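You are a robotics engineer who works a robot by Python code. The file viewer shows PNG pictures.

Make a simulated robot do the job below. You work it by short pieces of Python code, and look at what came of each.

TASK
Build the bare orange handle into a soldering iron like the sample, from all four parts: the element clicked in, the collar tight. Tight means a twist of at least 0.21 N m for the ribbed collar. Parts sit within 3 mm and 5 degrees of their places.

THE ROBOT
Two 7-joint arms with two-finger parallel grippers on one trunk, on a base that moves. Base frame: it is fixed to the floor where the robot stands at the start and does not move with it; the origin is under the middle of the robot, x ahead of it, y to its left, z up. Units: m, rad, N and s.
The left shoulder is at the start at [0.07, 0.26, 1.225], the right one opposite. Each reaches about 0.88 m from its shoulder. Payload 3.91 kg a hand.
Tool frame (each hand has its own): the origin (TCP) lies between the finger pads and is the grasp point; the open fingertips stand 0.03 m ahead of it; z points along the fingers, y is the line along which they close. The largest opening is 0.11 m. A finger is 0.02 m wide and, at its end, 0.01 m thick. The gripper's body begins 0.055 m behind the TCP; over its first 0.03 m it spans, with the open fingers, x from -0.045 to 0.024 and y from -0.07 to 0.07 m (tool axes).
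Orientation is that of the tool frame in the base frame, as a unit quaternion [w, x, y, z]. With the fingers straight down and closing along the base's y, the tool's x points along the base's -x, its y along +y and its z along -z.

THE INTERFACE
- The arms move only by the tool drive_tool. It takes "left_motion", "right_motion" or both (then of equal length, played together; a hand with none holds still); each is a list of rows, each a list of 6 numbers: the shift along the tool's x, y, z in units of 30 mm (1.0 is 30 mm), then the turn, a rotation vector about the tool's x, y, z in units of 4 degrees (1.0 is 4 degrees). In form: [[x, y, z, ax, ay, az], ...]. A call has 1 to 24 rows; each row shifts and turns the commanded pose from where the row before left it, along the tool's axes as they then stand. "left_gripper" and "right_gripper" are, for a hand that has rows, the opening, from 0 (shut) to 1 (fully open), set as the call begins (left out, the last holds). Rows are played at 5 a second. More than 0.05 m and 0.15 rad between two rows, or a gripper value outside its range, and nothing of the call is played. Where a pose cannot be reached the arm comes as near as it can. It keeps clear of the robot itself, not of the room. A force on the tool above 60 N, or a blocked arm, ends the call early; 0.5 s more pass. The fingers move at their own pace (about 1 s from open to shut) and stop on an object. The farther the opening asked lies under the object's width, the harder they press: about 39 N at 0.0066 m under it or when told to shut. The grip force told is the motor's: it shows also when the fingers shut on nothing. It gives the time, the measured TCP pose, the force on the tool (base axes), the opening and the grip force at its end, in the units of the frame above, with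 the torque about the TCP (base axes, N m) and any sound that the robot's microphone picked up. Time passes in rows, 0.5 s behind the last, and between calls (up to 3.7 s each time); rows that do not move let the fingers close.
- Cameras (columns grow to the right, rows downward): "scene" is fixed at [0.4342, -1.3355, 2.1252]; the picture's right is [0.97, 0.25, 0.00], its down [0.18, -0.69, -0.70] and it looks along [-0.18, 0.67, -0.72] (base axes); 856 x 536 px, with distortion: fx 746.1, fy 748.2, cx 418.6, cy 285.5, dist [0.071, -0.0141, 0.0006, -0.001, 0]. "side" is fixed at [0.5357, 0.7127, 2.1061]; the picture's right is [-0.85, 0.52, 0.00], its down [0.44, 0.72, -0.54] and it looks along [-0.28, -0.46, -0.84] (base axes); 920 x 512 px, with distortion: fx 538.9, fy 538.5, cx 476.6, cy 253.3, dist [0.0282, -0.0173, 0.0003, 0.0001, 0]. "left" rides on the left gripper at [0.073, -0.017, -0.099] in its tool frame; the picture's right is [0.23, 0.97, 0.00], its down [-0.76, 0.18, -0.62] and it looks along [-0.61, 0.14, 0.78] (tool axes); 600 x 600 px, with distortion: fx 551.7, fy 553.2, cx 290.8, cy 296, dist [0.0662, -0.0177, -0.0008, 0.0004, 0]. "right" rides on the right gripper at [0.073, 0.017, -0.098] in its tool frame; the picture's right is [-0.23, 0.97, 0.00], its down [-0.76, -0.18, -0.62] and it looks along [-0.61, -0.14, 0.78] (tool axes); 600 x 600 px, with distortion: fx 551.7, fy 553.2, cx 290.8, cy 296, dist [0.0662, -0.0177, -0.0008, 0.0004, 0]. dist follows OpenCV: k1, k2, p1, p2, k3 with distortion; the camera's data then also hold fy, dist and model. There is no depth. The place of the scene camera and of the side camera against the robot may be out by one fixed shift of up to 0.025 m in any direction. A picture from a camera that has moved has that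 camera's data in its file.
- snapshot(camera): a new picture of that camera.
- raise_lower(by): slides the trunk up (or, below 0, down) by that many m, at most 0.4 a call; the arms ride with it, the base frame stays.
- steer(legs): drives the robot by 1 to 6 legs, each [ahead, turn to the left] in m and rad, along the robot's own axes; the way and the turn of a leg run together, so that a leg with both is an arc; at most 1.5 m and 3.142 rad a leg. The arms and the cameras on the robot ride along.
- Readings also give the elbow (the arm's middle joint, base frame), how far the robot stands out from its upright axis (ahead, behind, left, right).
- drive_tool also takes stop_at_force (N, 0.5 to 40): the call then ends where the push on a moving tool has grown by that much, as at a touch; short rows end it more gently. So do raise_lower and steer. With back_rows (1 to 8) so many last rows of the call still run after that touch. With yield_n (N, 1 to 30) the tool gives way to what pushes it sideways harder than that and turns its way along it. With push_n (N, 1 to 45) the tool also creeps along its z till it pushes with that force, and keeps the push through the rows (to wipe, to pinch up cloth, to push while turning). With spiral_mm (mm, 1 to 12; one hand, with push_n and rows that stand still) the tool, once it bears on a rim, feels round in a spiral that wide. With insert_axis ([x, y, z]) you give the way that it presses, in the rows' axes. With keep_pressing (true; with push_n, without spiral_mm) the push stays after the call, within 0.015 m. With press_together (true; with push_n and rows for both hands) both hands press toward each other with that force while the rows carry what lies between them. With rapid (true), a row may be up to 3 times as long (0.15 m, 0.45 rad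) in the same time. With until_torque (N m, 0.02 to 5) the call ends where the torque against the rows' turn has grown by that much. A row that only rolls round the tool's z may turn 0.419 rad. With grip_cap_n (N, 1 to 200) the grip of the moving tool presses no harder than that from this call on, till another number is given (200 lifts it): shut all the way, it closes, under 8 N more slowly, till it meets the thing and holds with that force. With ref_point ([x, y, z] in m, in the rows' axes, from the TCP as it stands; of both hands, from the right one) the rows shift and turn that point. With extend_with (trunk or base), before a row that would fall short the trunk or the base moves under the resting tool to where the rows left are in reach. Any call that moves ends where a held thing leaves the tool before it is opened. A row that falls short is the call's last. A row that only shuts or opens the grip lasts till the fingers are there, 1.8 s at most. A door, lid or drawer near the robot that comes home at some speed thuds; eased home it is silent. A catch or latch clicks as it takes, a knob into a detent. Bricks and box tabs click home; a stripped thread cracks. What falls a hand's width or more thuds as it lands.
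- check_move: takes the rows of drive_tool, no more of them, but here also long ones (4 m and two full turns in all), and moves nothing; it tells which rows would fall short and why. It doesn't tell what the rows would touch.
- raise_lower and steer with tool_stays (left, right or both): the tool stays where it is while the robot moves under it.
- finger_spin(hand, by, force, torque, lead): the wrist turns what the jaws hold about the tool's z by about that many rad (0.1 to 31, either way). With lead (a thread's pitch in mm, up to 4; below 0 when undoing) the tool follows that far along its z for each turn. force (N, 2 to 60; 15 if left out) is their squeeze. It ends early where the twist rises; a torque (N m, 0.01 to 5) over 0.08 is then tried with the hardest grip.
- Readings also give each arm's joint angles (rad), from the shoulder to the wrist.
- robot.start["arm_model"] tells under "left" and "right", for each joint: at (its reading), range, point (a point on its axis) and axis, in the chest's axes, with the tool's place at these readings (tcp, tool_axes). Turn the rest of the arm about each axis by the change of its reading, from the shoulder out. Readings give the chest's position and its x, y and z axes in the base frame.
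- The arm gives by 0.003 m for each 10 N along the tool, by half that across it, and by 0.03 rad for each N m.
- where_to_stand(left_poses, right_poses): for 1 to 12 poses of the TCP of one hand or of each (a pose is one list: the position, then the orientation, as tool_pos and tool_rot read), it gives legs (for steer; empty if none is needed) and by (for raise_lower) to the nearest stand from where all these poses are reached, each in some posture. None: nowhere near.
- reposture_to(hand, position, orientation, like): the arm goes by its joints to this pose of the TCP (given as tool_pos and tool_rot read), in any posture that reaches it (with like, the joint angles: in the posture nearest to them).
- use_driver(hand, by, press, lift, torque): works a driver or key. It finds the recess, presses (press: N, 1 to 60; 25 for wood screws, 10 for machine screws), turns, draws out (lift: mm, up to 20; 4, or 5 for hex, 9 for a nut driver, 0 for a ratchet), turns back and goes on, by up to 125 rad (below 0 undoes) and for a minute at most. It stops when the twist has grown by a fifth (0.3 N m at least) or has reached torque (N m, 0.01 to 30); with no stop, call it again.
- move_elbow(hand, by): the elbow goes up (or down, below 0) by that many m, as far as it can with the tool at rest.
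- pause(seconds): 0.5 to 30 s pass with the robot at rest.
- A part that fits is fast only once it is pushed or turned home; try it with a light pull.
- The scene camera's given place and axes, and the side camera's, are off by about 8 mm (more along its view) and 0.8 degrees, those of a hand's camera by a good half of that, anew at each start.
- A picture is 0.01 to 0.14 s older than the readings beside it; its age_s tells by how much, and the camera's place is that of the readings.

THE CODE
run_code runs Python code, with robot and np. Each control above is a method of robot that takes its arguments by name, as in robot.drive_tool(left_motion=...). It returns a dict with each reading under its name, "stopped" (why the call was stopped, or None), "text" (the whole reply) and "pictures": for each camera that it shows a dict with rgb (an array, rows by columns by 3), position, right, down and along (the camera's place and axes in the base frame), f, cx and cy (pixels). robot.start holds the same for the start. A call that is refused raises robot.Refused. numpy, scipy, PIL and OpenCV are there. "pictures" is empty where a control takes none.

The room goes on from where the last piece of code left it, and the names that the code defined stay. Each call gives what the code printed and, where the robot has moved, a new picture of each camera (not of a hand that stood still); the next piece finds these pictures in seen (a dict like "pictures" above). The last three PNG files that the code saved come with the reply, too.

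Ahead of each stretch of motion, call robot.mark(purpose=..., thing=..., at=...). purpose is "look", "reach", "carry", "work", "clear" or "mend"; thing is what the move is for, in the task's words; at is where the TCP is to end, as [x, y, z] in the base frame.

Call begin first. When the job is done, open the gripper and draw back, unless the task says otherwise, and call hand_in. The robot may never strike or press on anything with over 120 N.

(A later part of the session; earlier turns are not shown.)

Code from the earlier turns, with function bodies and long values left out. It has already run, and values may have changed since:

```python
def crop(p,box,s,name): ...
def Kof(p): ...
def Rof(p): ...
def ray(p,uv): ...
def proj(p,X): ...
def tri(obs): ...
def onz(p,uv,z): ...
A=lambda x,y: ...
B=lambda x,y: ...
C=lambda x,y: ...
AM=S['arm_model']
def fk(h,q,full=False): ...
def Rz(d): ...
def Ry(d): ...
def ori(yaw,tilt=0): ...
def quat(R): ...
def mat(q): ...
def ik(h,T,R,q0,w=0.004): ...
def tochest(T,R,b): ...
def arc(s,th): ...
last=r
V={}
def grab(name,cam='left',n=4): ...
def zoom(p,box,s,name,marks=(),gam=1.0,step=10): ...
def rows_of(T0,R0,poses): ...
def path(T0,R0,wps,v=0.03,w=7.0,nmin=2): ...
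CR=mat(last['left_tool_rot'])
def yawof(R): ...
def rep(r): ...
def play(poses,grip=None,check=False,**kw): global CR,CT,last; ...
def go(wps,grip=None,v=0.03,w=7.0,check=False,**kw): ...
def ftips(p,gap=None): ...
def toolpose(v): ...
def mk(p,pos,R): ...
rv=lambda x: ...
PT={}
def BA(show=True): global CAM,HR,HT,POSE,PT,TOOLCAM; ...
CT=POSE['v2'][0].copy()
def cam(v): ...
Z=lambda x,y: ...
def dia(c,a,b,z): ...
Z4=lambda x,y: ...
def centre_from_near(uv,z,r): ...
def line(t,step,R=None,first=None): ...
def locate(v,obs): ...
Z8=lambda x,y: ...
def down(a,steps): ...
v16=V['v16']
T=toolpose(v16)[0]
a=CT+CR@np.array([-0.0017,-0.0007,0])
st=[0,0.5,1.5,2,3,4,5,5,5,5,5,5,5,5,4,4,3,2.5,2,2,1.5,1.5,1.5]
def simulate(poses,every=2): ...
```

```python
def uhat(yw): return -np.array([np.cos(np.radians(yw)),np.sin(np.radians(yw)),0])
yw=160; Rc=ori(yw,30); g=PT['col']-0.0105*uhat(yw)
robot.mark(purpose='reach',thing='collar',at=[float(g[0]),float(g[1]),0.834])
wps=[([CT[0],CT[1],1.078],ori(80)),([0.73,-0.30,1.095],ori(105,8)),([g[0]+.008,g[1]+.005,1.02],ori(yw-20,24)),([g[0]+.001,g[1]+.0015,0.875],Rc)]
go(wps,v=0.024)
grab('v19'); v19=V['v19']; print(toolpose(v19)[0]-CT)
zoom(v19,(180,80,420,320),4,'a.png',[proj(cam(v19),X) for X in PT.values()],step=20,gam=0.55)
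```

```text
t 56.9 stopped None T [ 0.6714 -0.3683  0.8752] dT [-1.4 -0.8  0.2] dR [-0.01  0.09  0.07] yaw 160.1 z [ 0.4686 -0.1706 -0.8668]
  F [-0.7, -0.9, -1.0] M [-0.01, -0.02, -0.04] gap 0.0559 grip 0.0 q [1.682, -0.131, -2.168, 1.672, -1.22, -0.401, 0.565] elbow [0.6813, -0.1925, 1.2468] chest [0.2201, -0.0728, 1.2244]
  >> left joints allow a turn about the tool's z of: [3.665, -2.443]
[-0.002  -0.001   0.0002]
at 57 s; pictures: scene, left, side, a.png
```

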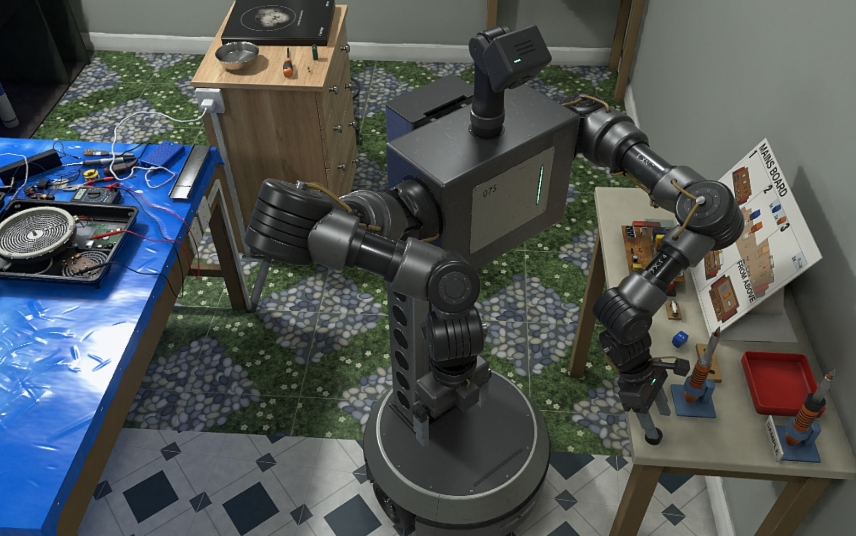

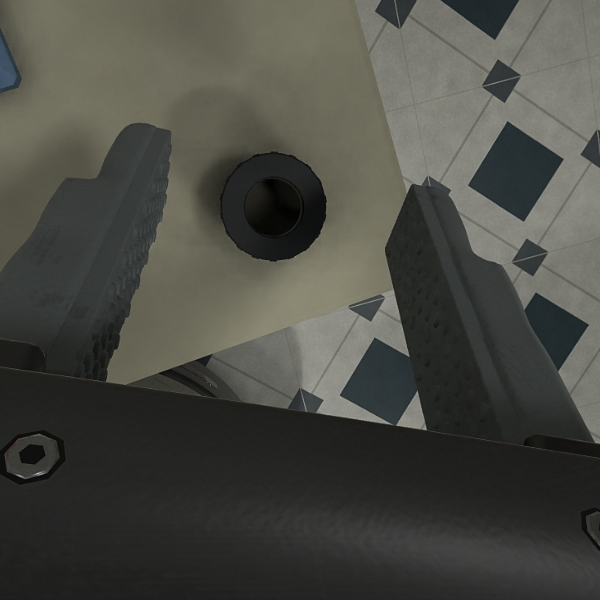

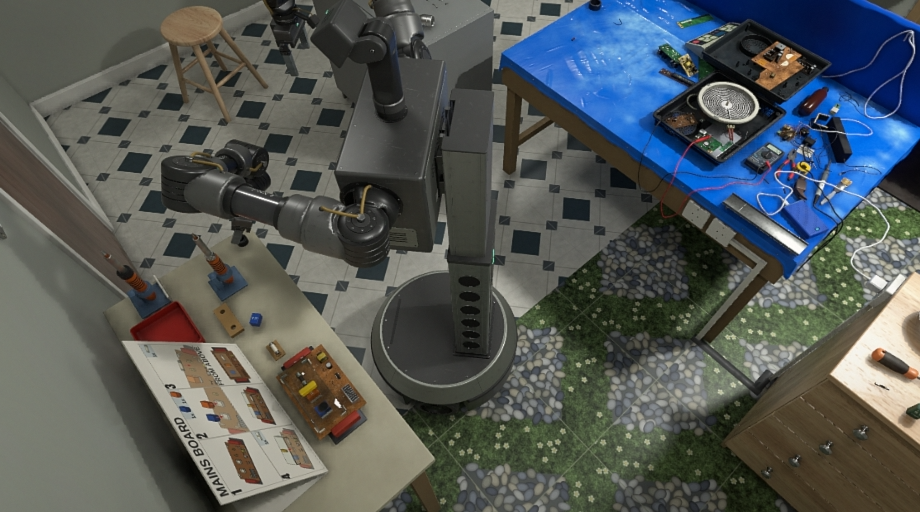

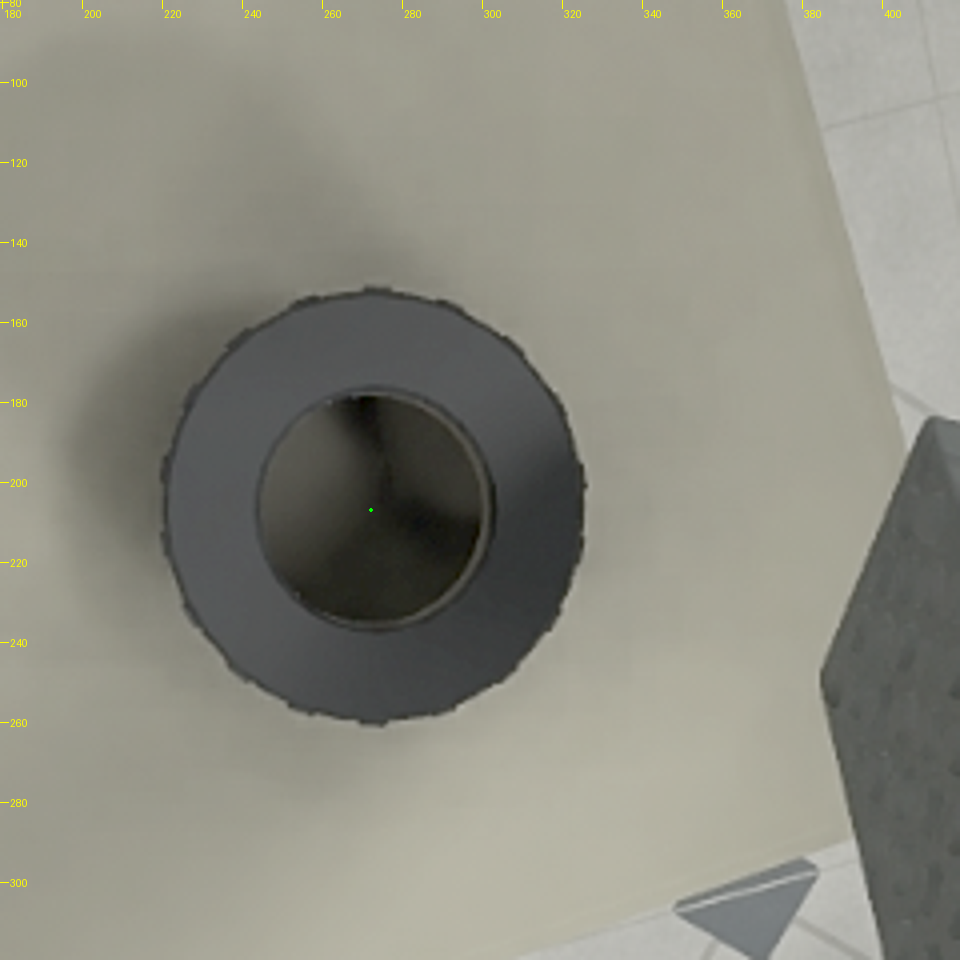

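```python
T,R=toolpose(v19); cc=onz(cam(v19),(273.2,206.3),0.816); print(cc,dia(cam(v19),(243.2,206),(303.4,206),0.816),dia(cam(v19),(220,206),(326,206),0.816))
t=CT+(cc-0.0105*uhat(160)-T); t[2]=0.8325
go([(t,Rc)],v=0.014)
play([(CT,CR)],grip=0.0)
grab('v20'); v20=V['v20']; print(toolpose(v20)[0]-CT)
zoom(v20,(180,80,420,320),4,'a.png',[proj(cam(v20),cc)],step=20,gam=0.55)
zoom(last['pictures']['scene'],(610,380,690,460),10,'b.png',gam=0.7)
```

```text
[ 0.6819 -0.3729  0.816 ] 18.324560444955832 32.25198693850325
t 58.2 stopped None T [ 0.6735 -0.3699  0.8344] dT [-0.6 -1.6  1.9] dR [-0.14  0.15  0.17] yaw 160.2 z [ 0.4681 -0.1718 -0.8668]
  F [0.6, -0.5, -0.2] M [-0.02, 0.0, 0.01] gap 0.0559 grip 0.0 q [1.593, -0.145, -2.213, 1.581, -1.168, -0.452, 0.51] elbow [0.6786, -0.1973, 1.2129] chest [0.2204, -0.0726, 1.2243]
  >> left joints allow a turn about the tool's z of: [3.665, -2.618]
t 59.0 stopped None T [ 0.6732 -0.3698  0.8344] dT [-0.9 -1.5  1.9] dR [-0.14  0.15  0.17] yaw 160.2 z [ 0.4681 -0.1718 -0.8668]
  F [0.6, 0.6, 0.7] M [0.03, -0.04, 0.0] gap 0.0306 grip 38.7 q [1.592, -0.145, -2.213, 1.581, -1.168, -0.452, 0.51] elbow [0.6786, -0.1973, 1.2129] chest [0.2201, -0.0725, 1.2244]
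  >> left_mean force: [-0.01, -0.11, 0.06]
  >> right_mean force: [0.17, 0.06, 0.25]
  >> left joints allow a turn about the tool's z of: [3.665, -2.618]
[-0.0017 -0.0018  0.0021]
Traceback (most recent call last):
  File "code34", line 8, in <module>
    zoom(last['pictures']['scene'],(610,380,690,460),10,'b.png',gam=0.7)
         ~~~~~~~~~~~~~~~~^^^^^^^^^
KeyError: 'scene'
at 59 s; pictures: scene, left, side, a.png
```

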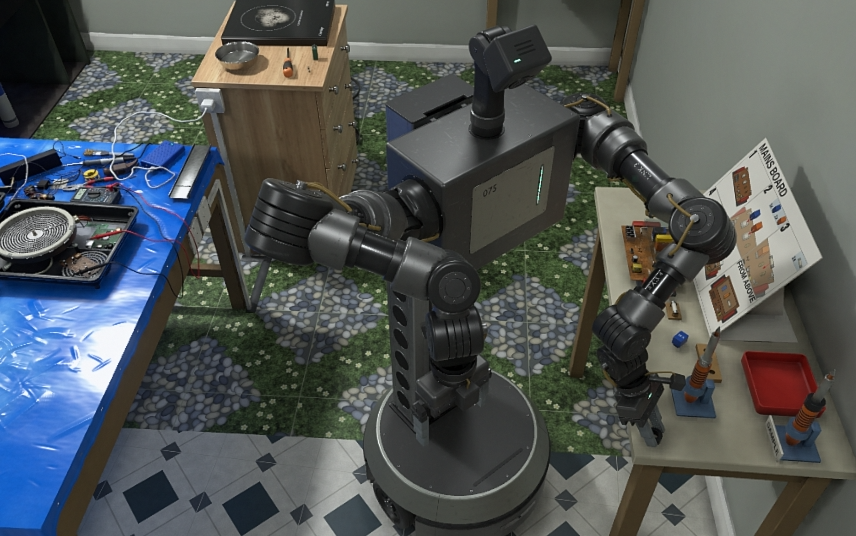

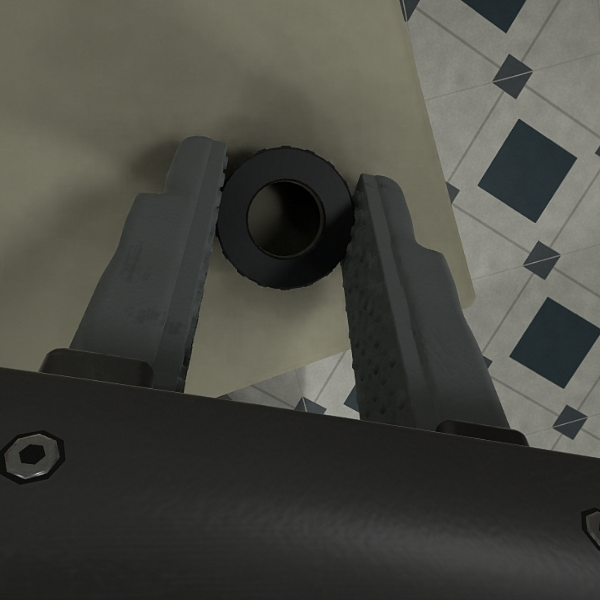

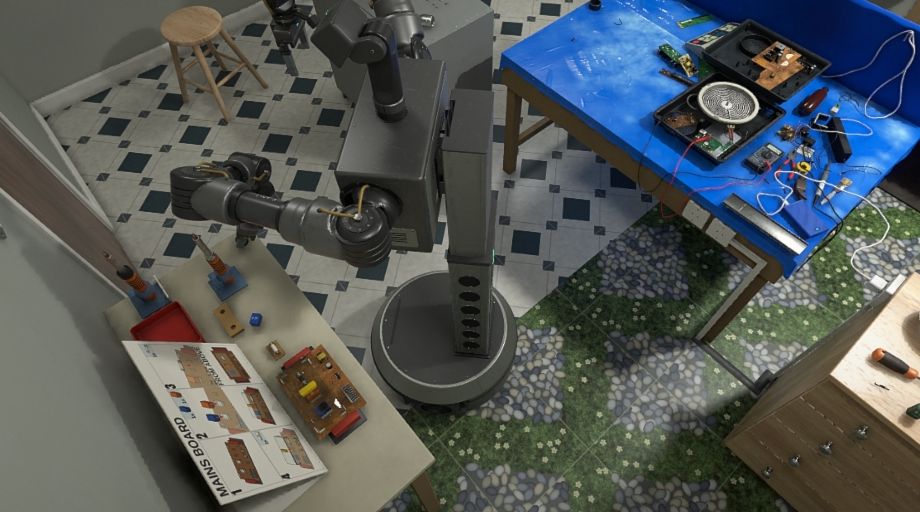

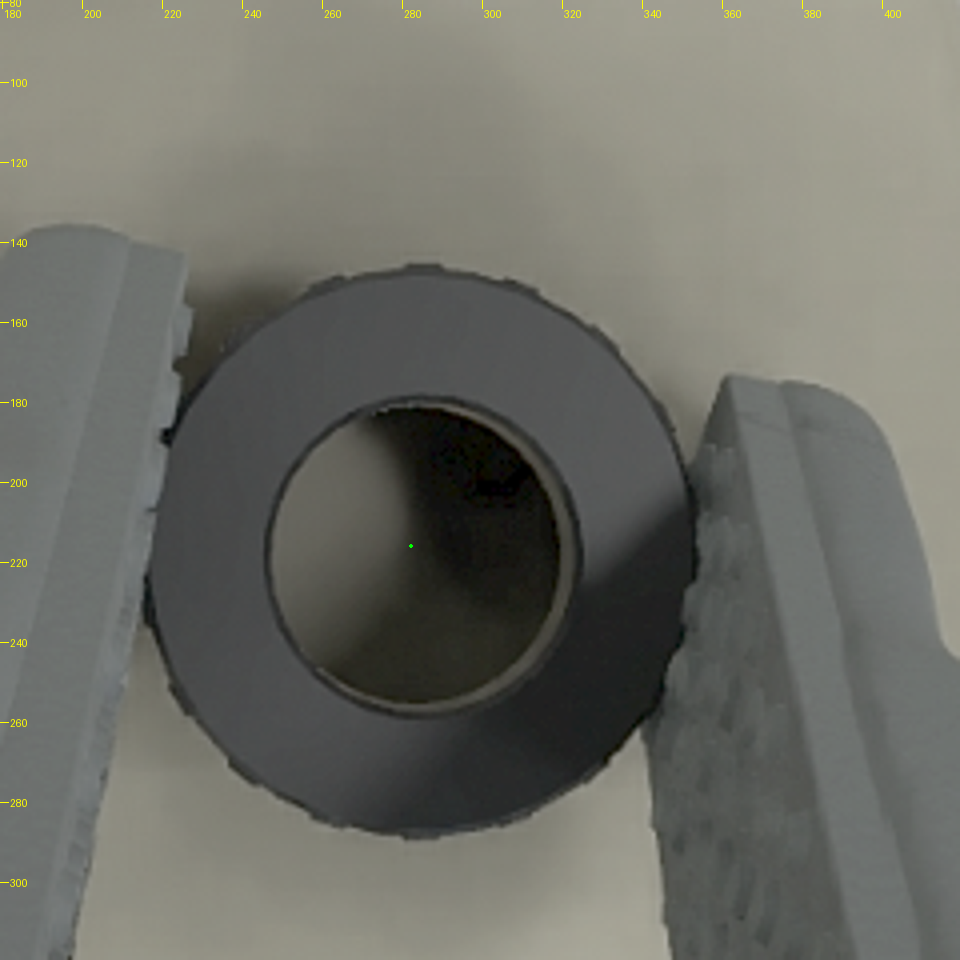

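```python
T,R=toolpose(v20); cc=onz(cam(v20),(285.3,218.5),0.817); cl=R.T@(cc-T); print('collar top in tool',cl,'u',(cc-T)@uhat(160))
AX=np.array([0.7523,-0.2603,0.]); OFF=np.array([0.0014,0.0013,0])
def cpose(yw,ztop,ax=None):
    R=ori(yw,30); return ((AX+OFF if ax is None else ax)+[0,0,ztop]-R@cl,R)
e=cpose(210,1.068)
wps=[([CT[0],CT[1],0.93],ori(166,30)),([0.69,-0.345,1.06],ori(185,30)),([0.722,-0.295,1.10],ori(202,30)),e]
ps=path(CT,CR,wps,v=0.024)
simulate(ps+[cpose(210,1.0),cpose(210,0.955)]+[cpose(y,0.952) for y in range(195,25,-15)])
play(ps[1::2]+[e,cpose(210,0.955)]+[cpose(y,0.952) for y in range(195,25,-15)],check=True)
```

```text
collar top in tool [-0.0005  0.      0.02  ] u 0.009517373830915955
0 [ 0.674 -0.368  0.841] [ 1.57 -0.12 -2.15  1.58 -1.23 -0.47  0.5 ] 0.0 elbow [ 0.69 -0.19  1.21] d [0.194 0.162 0.184 0.166] body 0.073 fing 0.079 cam 0.088
2 [ 0.674 -0.368  0.879] [ 1.68 -0.15 -2.17  1.64 -1.24 -0.37  0.6 ] 0.0 elbow [ 0.68 -0.2   1.25] d [0.231 0.195 0.187 0.168] body 0.075 fing 0.079 cam 0.086
4 [ 0.674 -0.368  0.921] [ 1.81 -0.17 -2.18  1.69 -1.23 -0.25  0.68] 0.0 elbow [ 0.67 -0.2   1.29] d [0.275 0.232 0.195 0.17 ] body 0.077 fing 0.078 cam 0.084
6 [ 0.675 -0.367  0.964] [ 1.93 -0.19 -2.18  1.72 -1.23 -0.11  0.78] 0.0 elbow [ 0.65 -0.2   1.34] d [0.32  0.268 0.213 0.177] body 0.081 fing 0.076 cam 0.089
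8 [ 0.68  -0.36   1.008] [ 2.05 -0.19 -2.18  1.73 -1.22  0.03  0.86] 0.0 elbow [ 0.64 -0.19  1.38] d [0.364 0.3   0.233 0.19 ] body 0.085 fing 0.069 cam 0.107
10 [ 0.687 -0.35   1.047] [ 2.15 -0.19 -2.19  1.73 -1.22  0.16  0.91] 0.0 elbow [ 0.63 -0.17  1.41] d [0.398 0.324 0.253 0.204] body 0.103 fing 0.059 cam 0.13
12 [ 0.698 -0.332  1.079] [ 2.23 -0.17 -2.22  1.73 -1.22  0.29  0.98] 0.0 elbow [ 0.62 -0.16  1.44] d [0.422 0.338 0.267 0.214] body 0.123 fing 0.048 cam 0.149
14 [ 0.72  -0.298  1.1  ] [ 2.29 -0.12 -2.27  1.75 -1.23  0.38  1.07] 0.0 elbow [ 0.62 -0.14  1.45] d [0.438 0.337 0.265 0.21 ] body 0.129 fing 0.044 cam 0.159
16 [ 0.74  -0.27   1.091] [ 2.27 -0.07 -2.32  1.77 -1.23  0.39  1.14] 0.0 elbow [ 0.64 -0.13  1.45] d [0.435 0.314 0.242 0.187] body 0.107 fing 0.022 cam 0.146
18 [ 0.745 -0.264  1.018] [ 2.11 -0.07 -2.34  1.77 -1.23  0.25  1.23] 0.0 elbow [ 0.67 -0.15  1.4 ] d [0.382 0.251 0.175 0.121] body 0.039 fing 0.0 cam 0.072
20 [ 0.744 -0.261  0.97 ] [ 2.   -0.02 -2.32  1.86 -1.22 -0.01  1.1 ] 0.0 elbow [ 0.7  -0.15  1.36] d [0.346 0.215 0.139 0.089] body 0.015 fing 0.0 cam 0.024
22 [ 0.744 -0.257  0.97 ] [ 1.98  0.15 -2.25  2.06 -1.17 -0.33  0.66] 0.0 elbow [ 0.74 -0.1   1.36] d [0.357 0.208 0.14  0.089] body 0.015 fing 0.0 cam 0.024
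24 [ 0.747 -0.252  0.97 ] [ 1.86  0.46 -2.08  2.15 -1.08 -0.5  -0.09] 0.0 elbow [ 0.79 -0.    1.31] d [0.377 0.202 0.141 0.09 ] body 0.016 fing 0.0 cam 0.025
26 [ 0.751 -0.25   0.97 ] [ 1.68  0.72 -1.82  2.09 -0.96 -0.35 -0.94] 0.0 elbow [0.81 0.09 1.25] d [0.408 0.21  0.141 0.091] body 0.017 fing 0.0 cam 0.025
28 [ 0.756 -0.25   0.97 ] [ 1.6   0.78 -1.71  1.93 -0.93  0.   -1.61] 0.0 elbow [0.81 0.11 1.23] d [0.416 0.217 0.142 0.091] body 0.018 fing 0.0 cam 0.025
30 [ 0.76  -0.252  0.97 ] [ 1.68  0.69 -1.83  1.69 -0.94  0.38 -2.18] 0.0 elbow [0.81 0.08 1.25] d [0.398 0.21  0.142 0.092] body 0.018 fing 0.0 cam 0.025
31 [ 0.762 -0.254  0.97 ] [ 1.75  0.59 -1.97  1.57 -0.94  0.57 -2.44] 0.0 elbow [0.81 0.04 1.27] d [0.383 0.202 0.142 0.092] body 0.018 fing 0.0 cam 0.025
every row is in reach
at 59 s; pictures: scene, side
```

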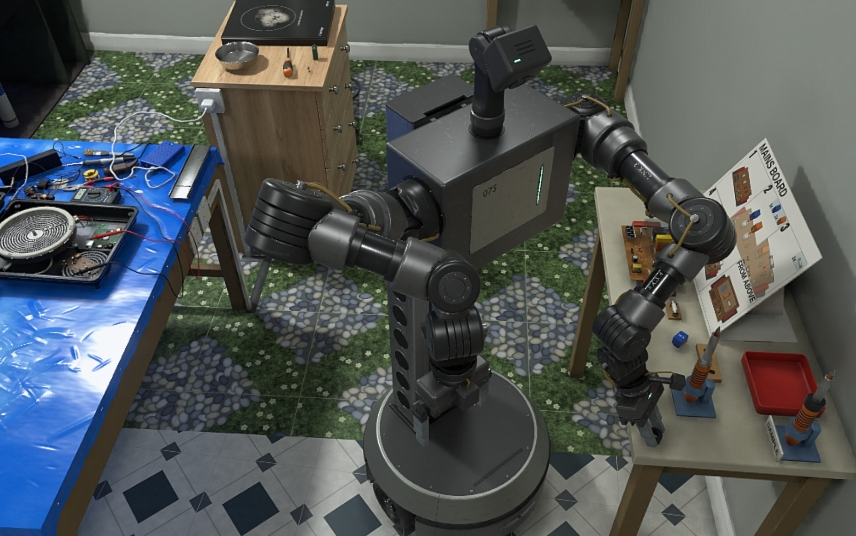

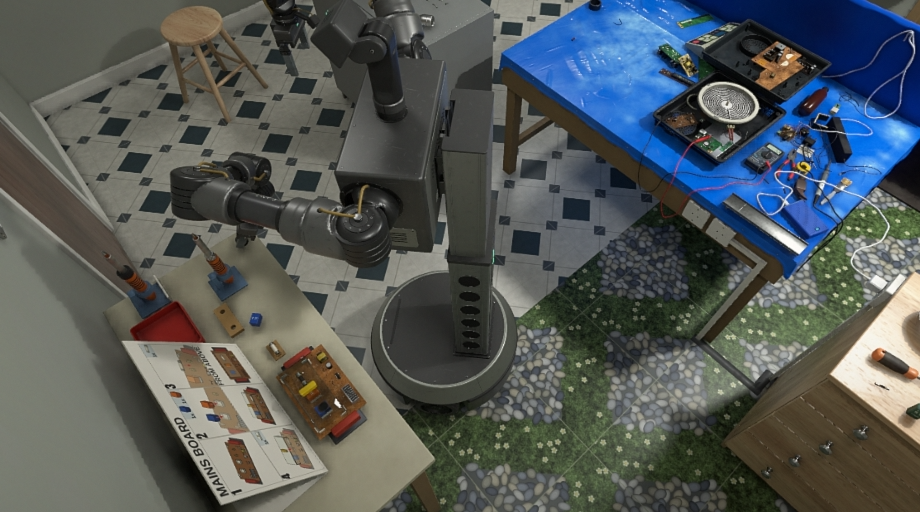

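```python
robot.mark(purpose='carry',thing='collar',at=[float(x) for x in cpose(210,0.955)[0]])
play(ps)
grab('v21'); v21=V['v21']; print(toolpose(v21)[0]-CT)
zoom(v21,(190,120,380,310),5,'a.png',[proj(cam(v21),AX+[0,0,z]) for z in (1.0395,1.016,0.9433)],step=10,gam=0.55)
```

```text
t 63.2 stopped None T [ 0.7424 -0.2634  1.0866] dT [-3.   0.4  1. ] dR [ 0.05  0.04 -0.24] yaw -150.2 z [ 0.4334  0.2489 -0.8661]
  F [0.7, -0.6, -0.2] M [-0.01, 0.01, 0.0] gap 0.0306 grip 38.7 q [2.26, -0.051, -2.309, 1.784, -1.248, 0.38, 1.157] elbow [0.6492, -0.1263, 1.445] chest [0.2201, -0.0727, 1.224]
  >> left joints allow a turn about the tool's z of: [4.189, -1.745]
[-0.0029 -0.0003  0.0008]
at 63 s; pictures: scene, left, side, a.png
```

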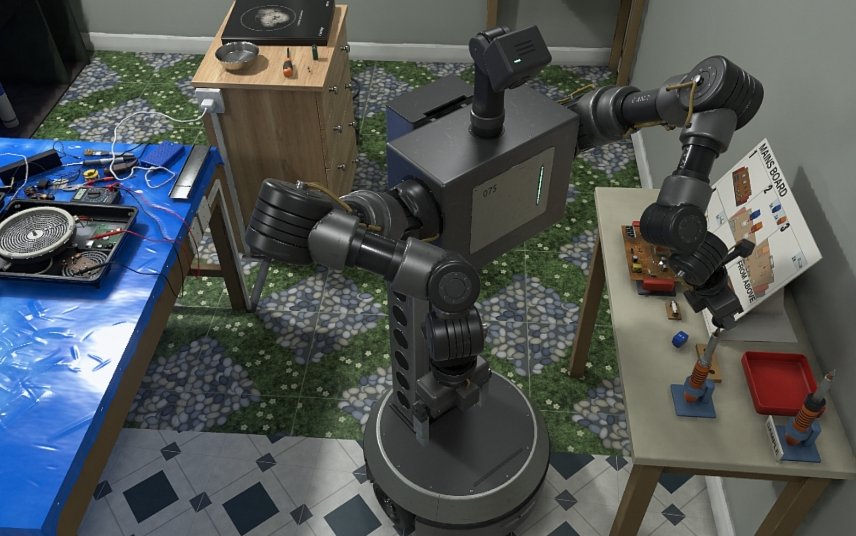

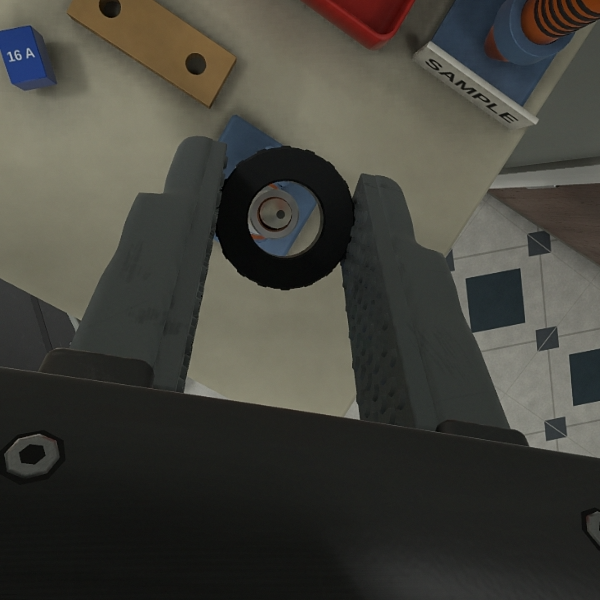

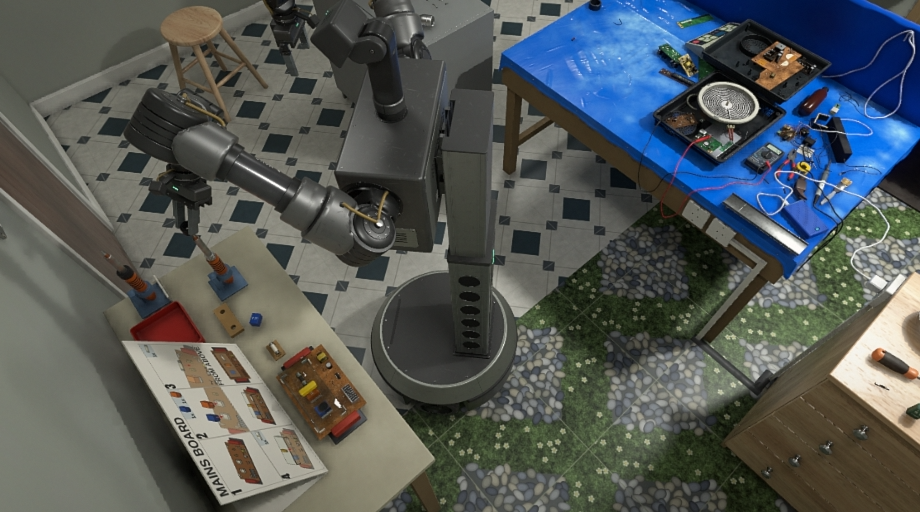

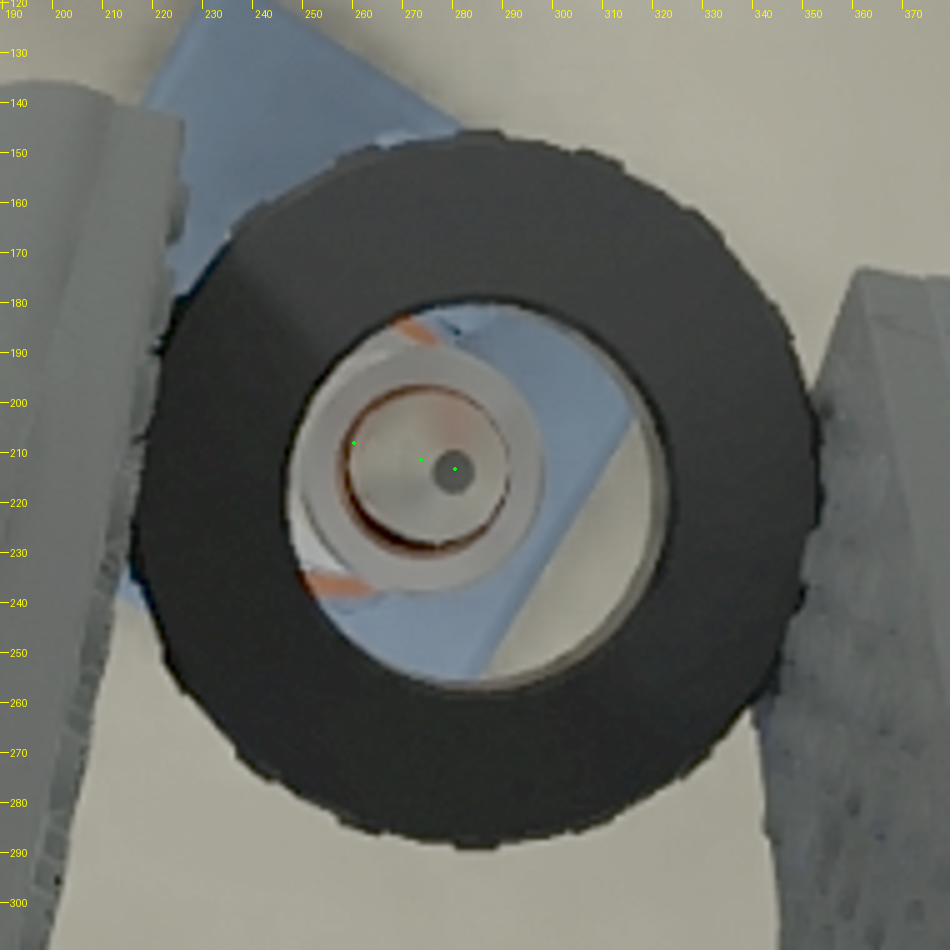

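```python
T,R=toolpose(v21); s_=onz(cam(v21),(274.2,213.5),1.016); c_=T+R@cl; print(s_,onz(cam(v21),(280.3,214),1.0395),c_)
d=s_-c_; d[2]=0
a=CT+d
st=[4]+[5]*17+[3]; print(sum(st))
r=play(down(a,st),stop_at_force=3)
grab('v22'); v22=V['v22']; T,R=toolpose(v22); print(T-CT,'collar',T+R@cl)
zoom(v22,(190,110,480,320),3.6,'a.png',[proj(cam(v22),AX+[0,0,z]) for z in (1.0395,1.016,0.9433)],step=20,gam=0.55)
```

```text
[ 0.7519 -0.2609  1.016 ] [ 0.7521 -0.2604  1.0395] [ 0.7508 -0.2593  1.0688]
92
t 66.0 stopped stopped in row 12 (left hand): the force on the tool changed by as much as was asked; the commanded pose now lies on the row's line, as far along as the tool got T [ 0.7466 -0.2671  1.0392] dT [ 0.1 -1.8 45.6] dR [ 0.02  0.15 -0.23] yaw -150.2 z [ 0.4317  0.2486 -0.8671]
  F [0.1, -0.1, -0.5] M [0.01, 0.03, -0.01] gap 0.0306 grip 38.5 q [2.155, -0.063, -2.33, 1.773, -1.232, 0.291, 1.204] elbow [0.6635, -0.1428, 1.4101] chest [0.2204, -0.0727, 1.2239]
  >> left joints allow a turn about the tool's z of: [4.189, -1.745]
  >> stopped in row 12 (left hand): the force on the tool changed by as much as was asked; the commanded pose now lies on the row's line, as far along as the tool got
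[-0.0007 -0.0021  0.0454] collar [ 0.7541 -0.2627  1.0214]
at 66 s; pictures: scene, left, side, a.png
```

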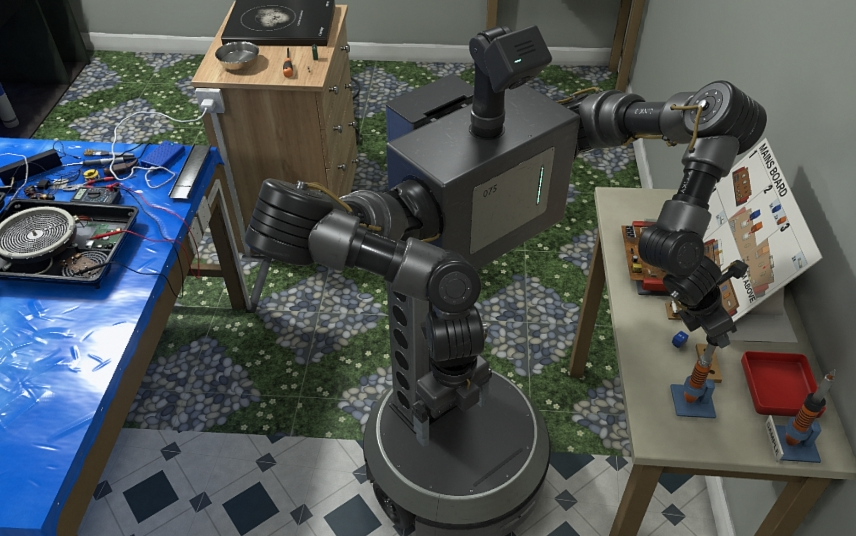

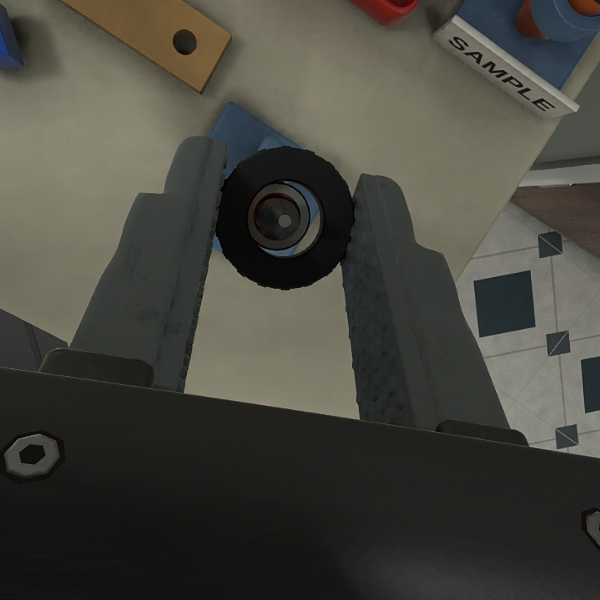

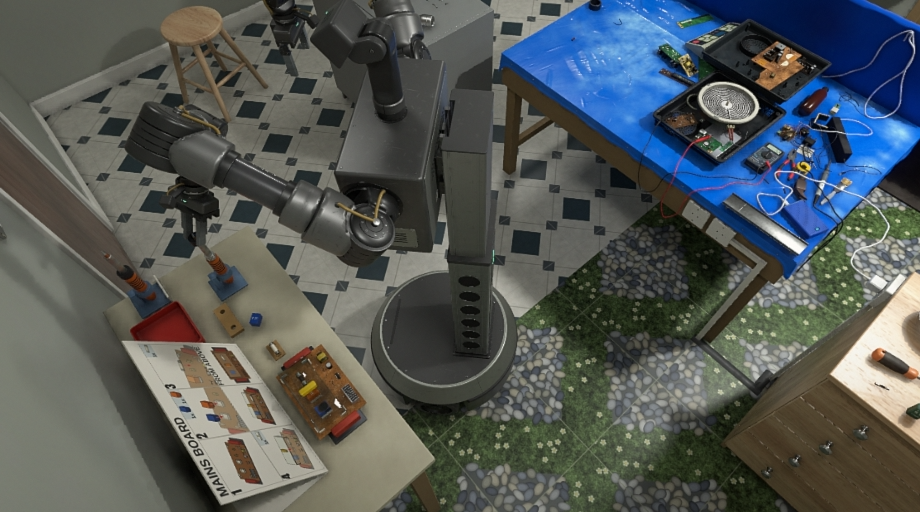

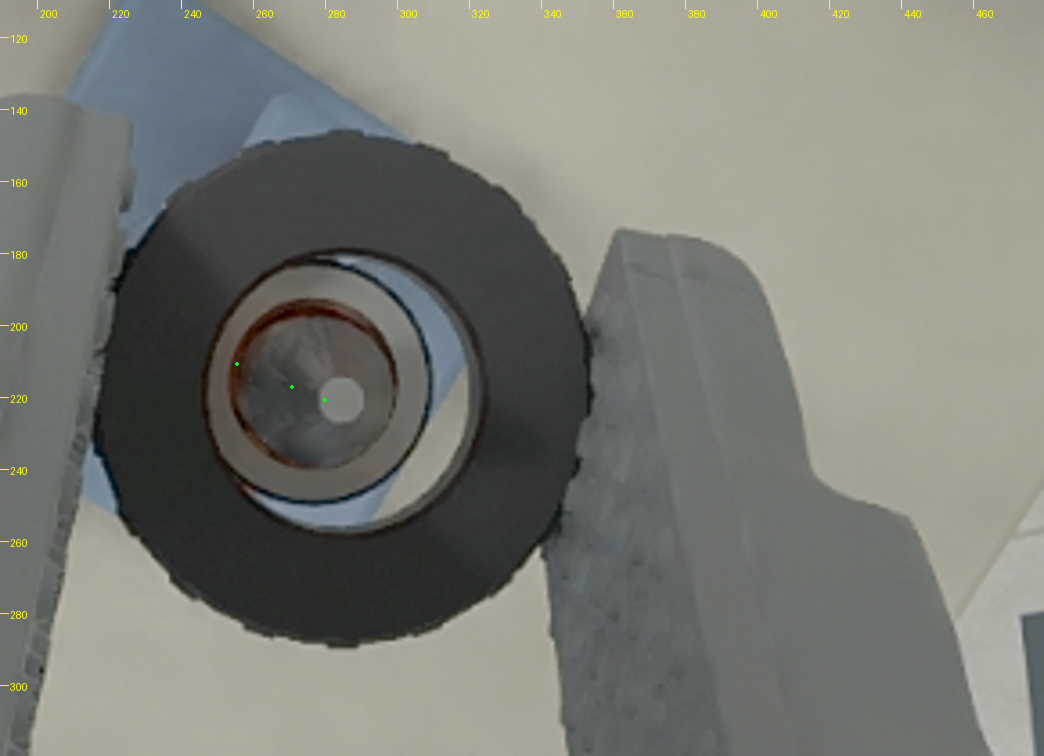

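```python
CT[2]=1.039
s_=onz(cam(v22),(276.4,215.7),1.016); c_=T+R@cl; print(s_,onz(cam(v22),(284.5,220.7),1.0395),c_)
d=s_-c_; d[2]=0; d*=1.15; print(d)
a=CT+d
st=[0,1,2,3,4,5,5,5,5,5,5,4,3,3,2.5,2.5,2,2,2,2,2,2,2,2]; print(sum(st))
r=play(down(a,st),stop_at_force=3)
grab('v23'); v23=V['v23']; T,R=toolpose(v23); print(T-CT,'collar',T+R@cl)
zoom(v23,(190,110,520,340),3.3,'a.png',[proj(cam(v23),AX+[0,0,z]) for z in (1.0395,1.016,0.9433)],step=20,gam=0.55)
```

```text
[ 0.7534 -0.2612  1.016 ] [ 0.7529 -0.261   1.0395] [ 0.7541 -0.2627  1.0214]
[-0.0008  0.0017  0.    ]
71.0
t 67.3 stopped stopped in row 4 (left hand): the force on the tool changed by as much as was asked; the commanded pose now lies on the row's line, as far along as the tool got T [ 0.7443 -0.2643  1.0385] dT [-1.5 -0.7 70.5] dR [ 0.02  0.15 -0.23] yaw -150.2 z [ 0.4317  0.2486 -0.8671]
  F [-0.9, -0.7, 0.3] M [-0.01, 0.01, 0.04] gap 0.0306 grip 38.7 q [2.155, -0.061, -2.327, 1.78, -1.234, 0.29, 1.21] elbow [0.6656, -0.1411, 1.4119] chest [0.2202, -0.0725, 1.224]
  >> left joints allow a turn about the tool's z of: [4.189, -1.745]
  >> stopped in row 4 (left hand): the force on the tool changed by as much as was asked; the commanded pose now lies on the row's line, as far along as the tool got
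[-0.0023 -0.0011  0.0707] collar [ 0.7517 -0.2599  1.0211]
at 67 s; pictures: scene, side, a.png
```

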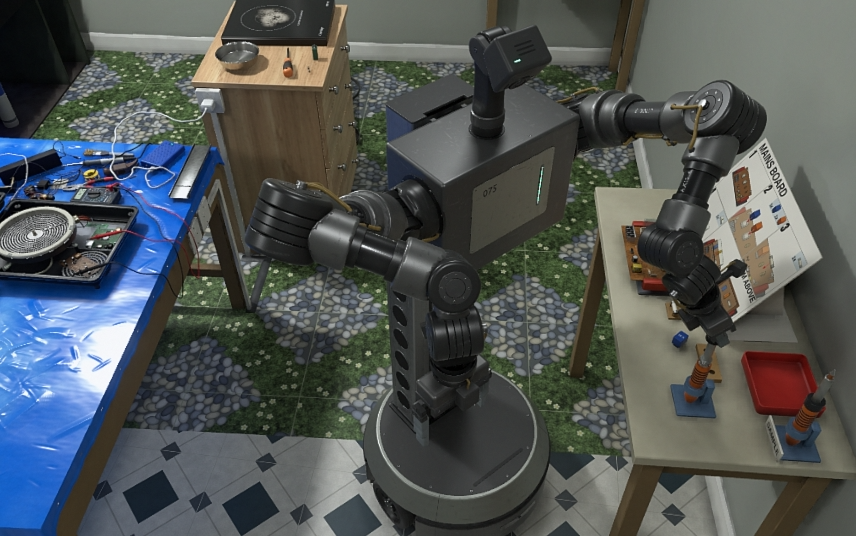

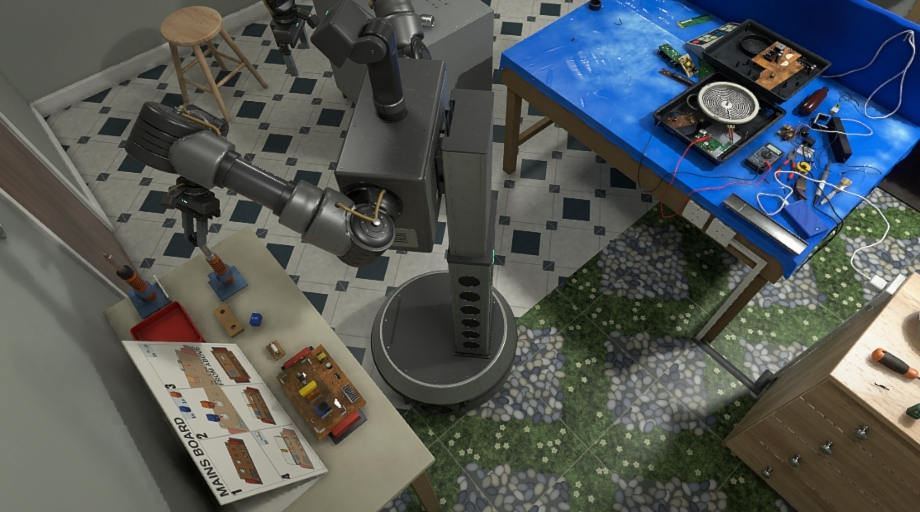

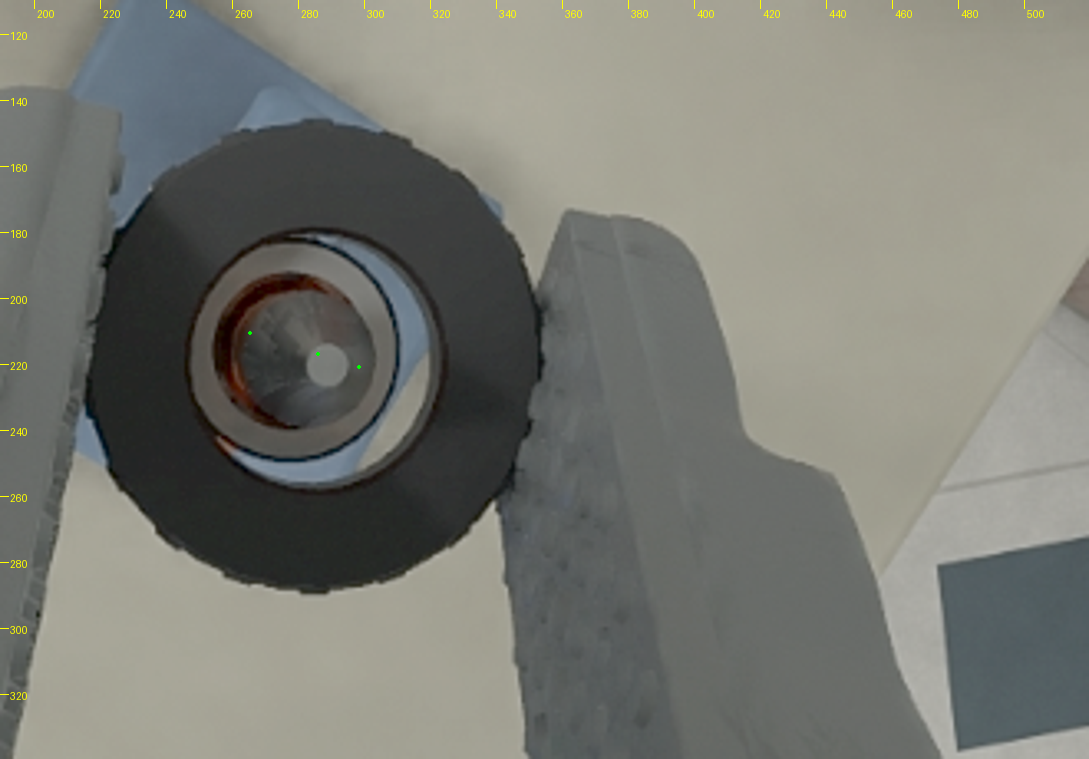

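```python
CT[2]=1.0385
robot.mark(purpose='mend',thing='collar',at=[0.7443,-0.2643,1.042])
r=play([(CT+[0,0,0.003],CR)])
grab('v24'); v24=V['v24']; T,R=toolpose(v24); print(T-CT,'collar',T+R@cl)
zoom(v24,(200,120,370,300),5.5,'a.png',[proj(cam(v24),(T+R@cl)*[1,1,0]+[0,0,z]) for z in (1.0395,1.016)],step=10,gam=0.55)
```

```text
t 67.7 stopped None T [ 0.7437 -0.2641  1.0419] dT [-2.1 -0.5  0.4] dR [ 0.02  0.15 -0.23] yaw -150.2 z [ 0.4317  0.2486 -0.8671]
  F [0.5, 1.1, 0.4] M [-0.05, 0.0, 0.0] gap 0.0306 grip 39.1 q [2.161, -0.059, -2.325, 1.784, -1.234, 0.291, 1.21] elbow [0.6628, -0.1416, 1.4167] chest [0.2203, -0.0725, 1.224]
  >> left joints allow a turn about the tool's z of: [4.189, -1.745]
[-0.0023 -0.0014 -0.0006] collar [ 0.7517 -0.2602  1.0233]
at 68 s; pictures: scene, side, a.png
```

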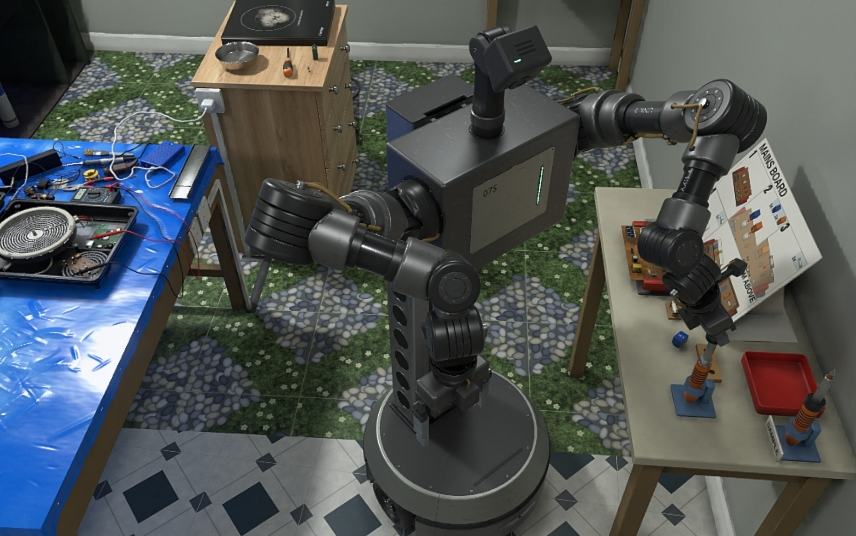

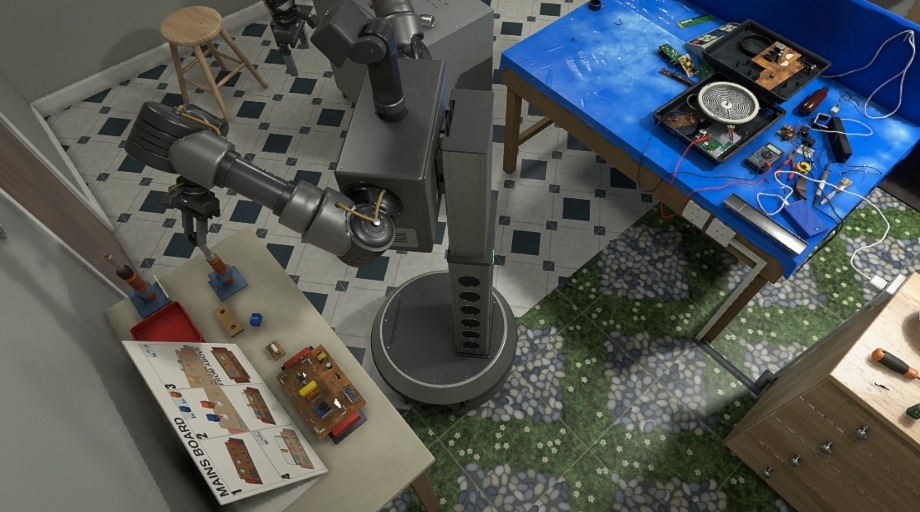

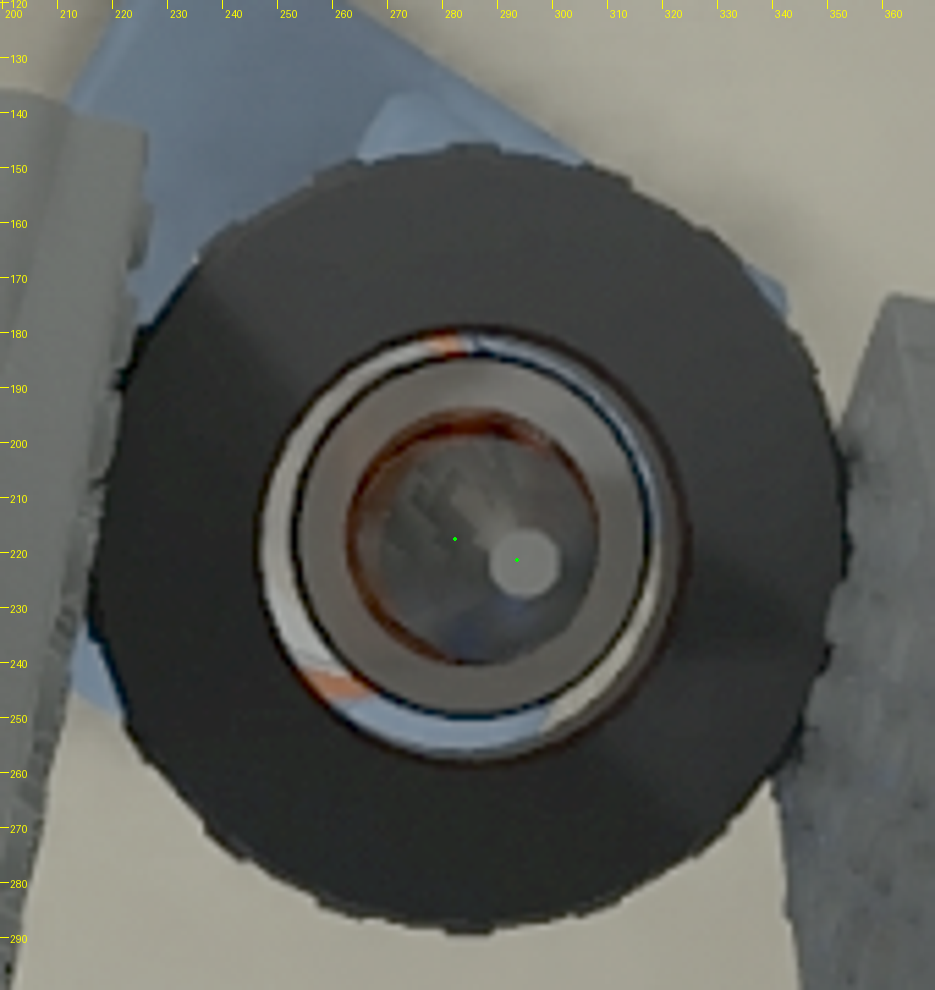

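```python
robot.mark(purpose='carry',thing='collar',at=[0.7443,-0.2648,0.972])
st=[2,2,3,4,5,5,5,5,5,5,4,3,3,2.5,2.5,2,2,2,2,2,2,2,2,2]; print(sum(st))
r=play(down(CT+0.0002*uhat(210),st),stop_at_force=3)
grab('v25'); v25=V['v25']; T,R=toolpose(v25); print(T-CT,'collar',T+R@cl)
zoom(v25,(190,110,520,340),3.3,'a.png',[proj(cam(v25),(T+R@cl)*[1,1,0]+[0,0,z]) for z in (1.0395,1.016)],step=20,gam=0.55)
grab('s25','scene'); zoom(V['s25'],(660,300,850,450),6,'b.png',gam=0.7)
```

```text
74.0
t 72.8 stopped stopped in row 23 (left hand): the force on the tool changed by as much as was asked; the commanded pose now lies on the row's line, as far along as the tool got T [ 0.7447 -0.2651  0.9728] dT [-1.2 -1.6  5.3] dR [-0.03  0.02 -0.38] yaw -150.4 z [ 0.4343  0.2467 -0.8663]
  F [0.1, 0.7, -0.1] M [-0.01, 0.0, -0.01] gap 0.0306 grip 38.5 q [2.011, -0.082, -2.365, 1.749, -1.211, 0.173, 1.258] elbow [0.6804, -0.1586, 1.3611] chest [0.2203, -0.0725, 1.224]
  >> left joints allow a turn about the tool's z of: [4.189, -1.745]
  >> stopped in row 23 (left hand): the force on the tool changed by as much as was asked; the commanded pose now lies on the row's line, as far along as the tool got
[-0.0017 -0.0021  0.0048] collar [ 0.7525 -0.2608  0.9547]
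at 73 s; pictures: scene, left, side, a.png, b.png
```

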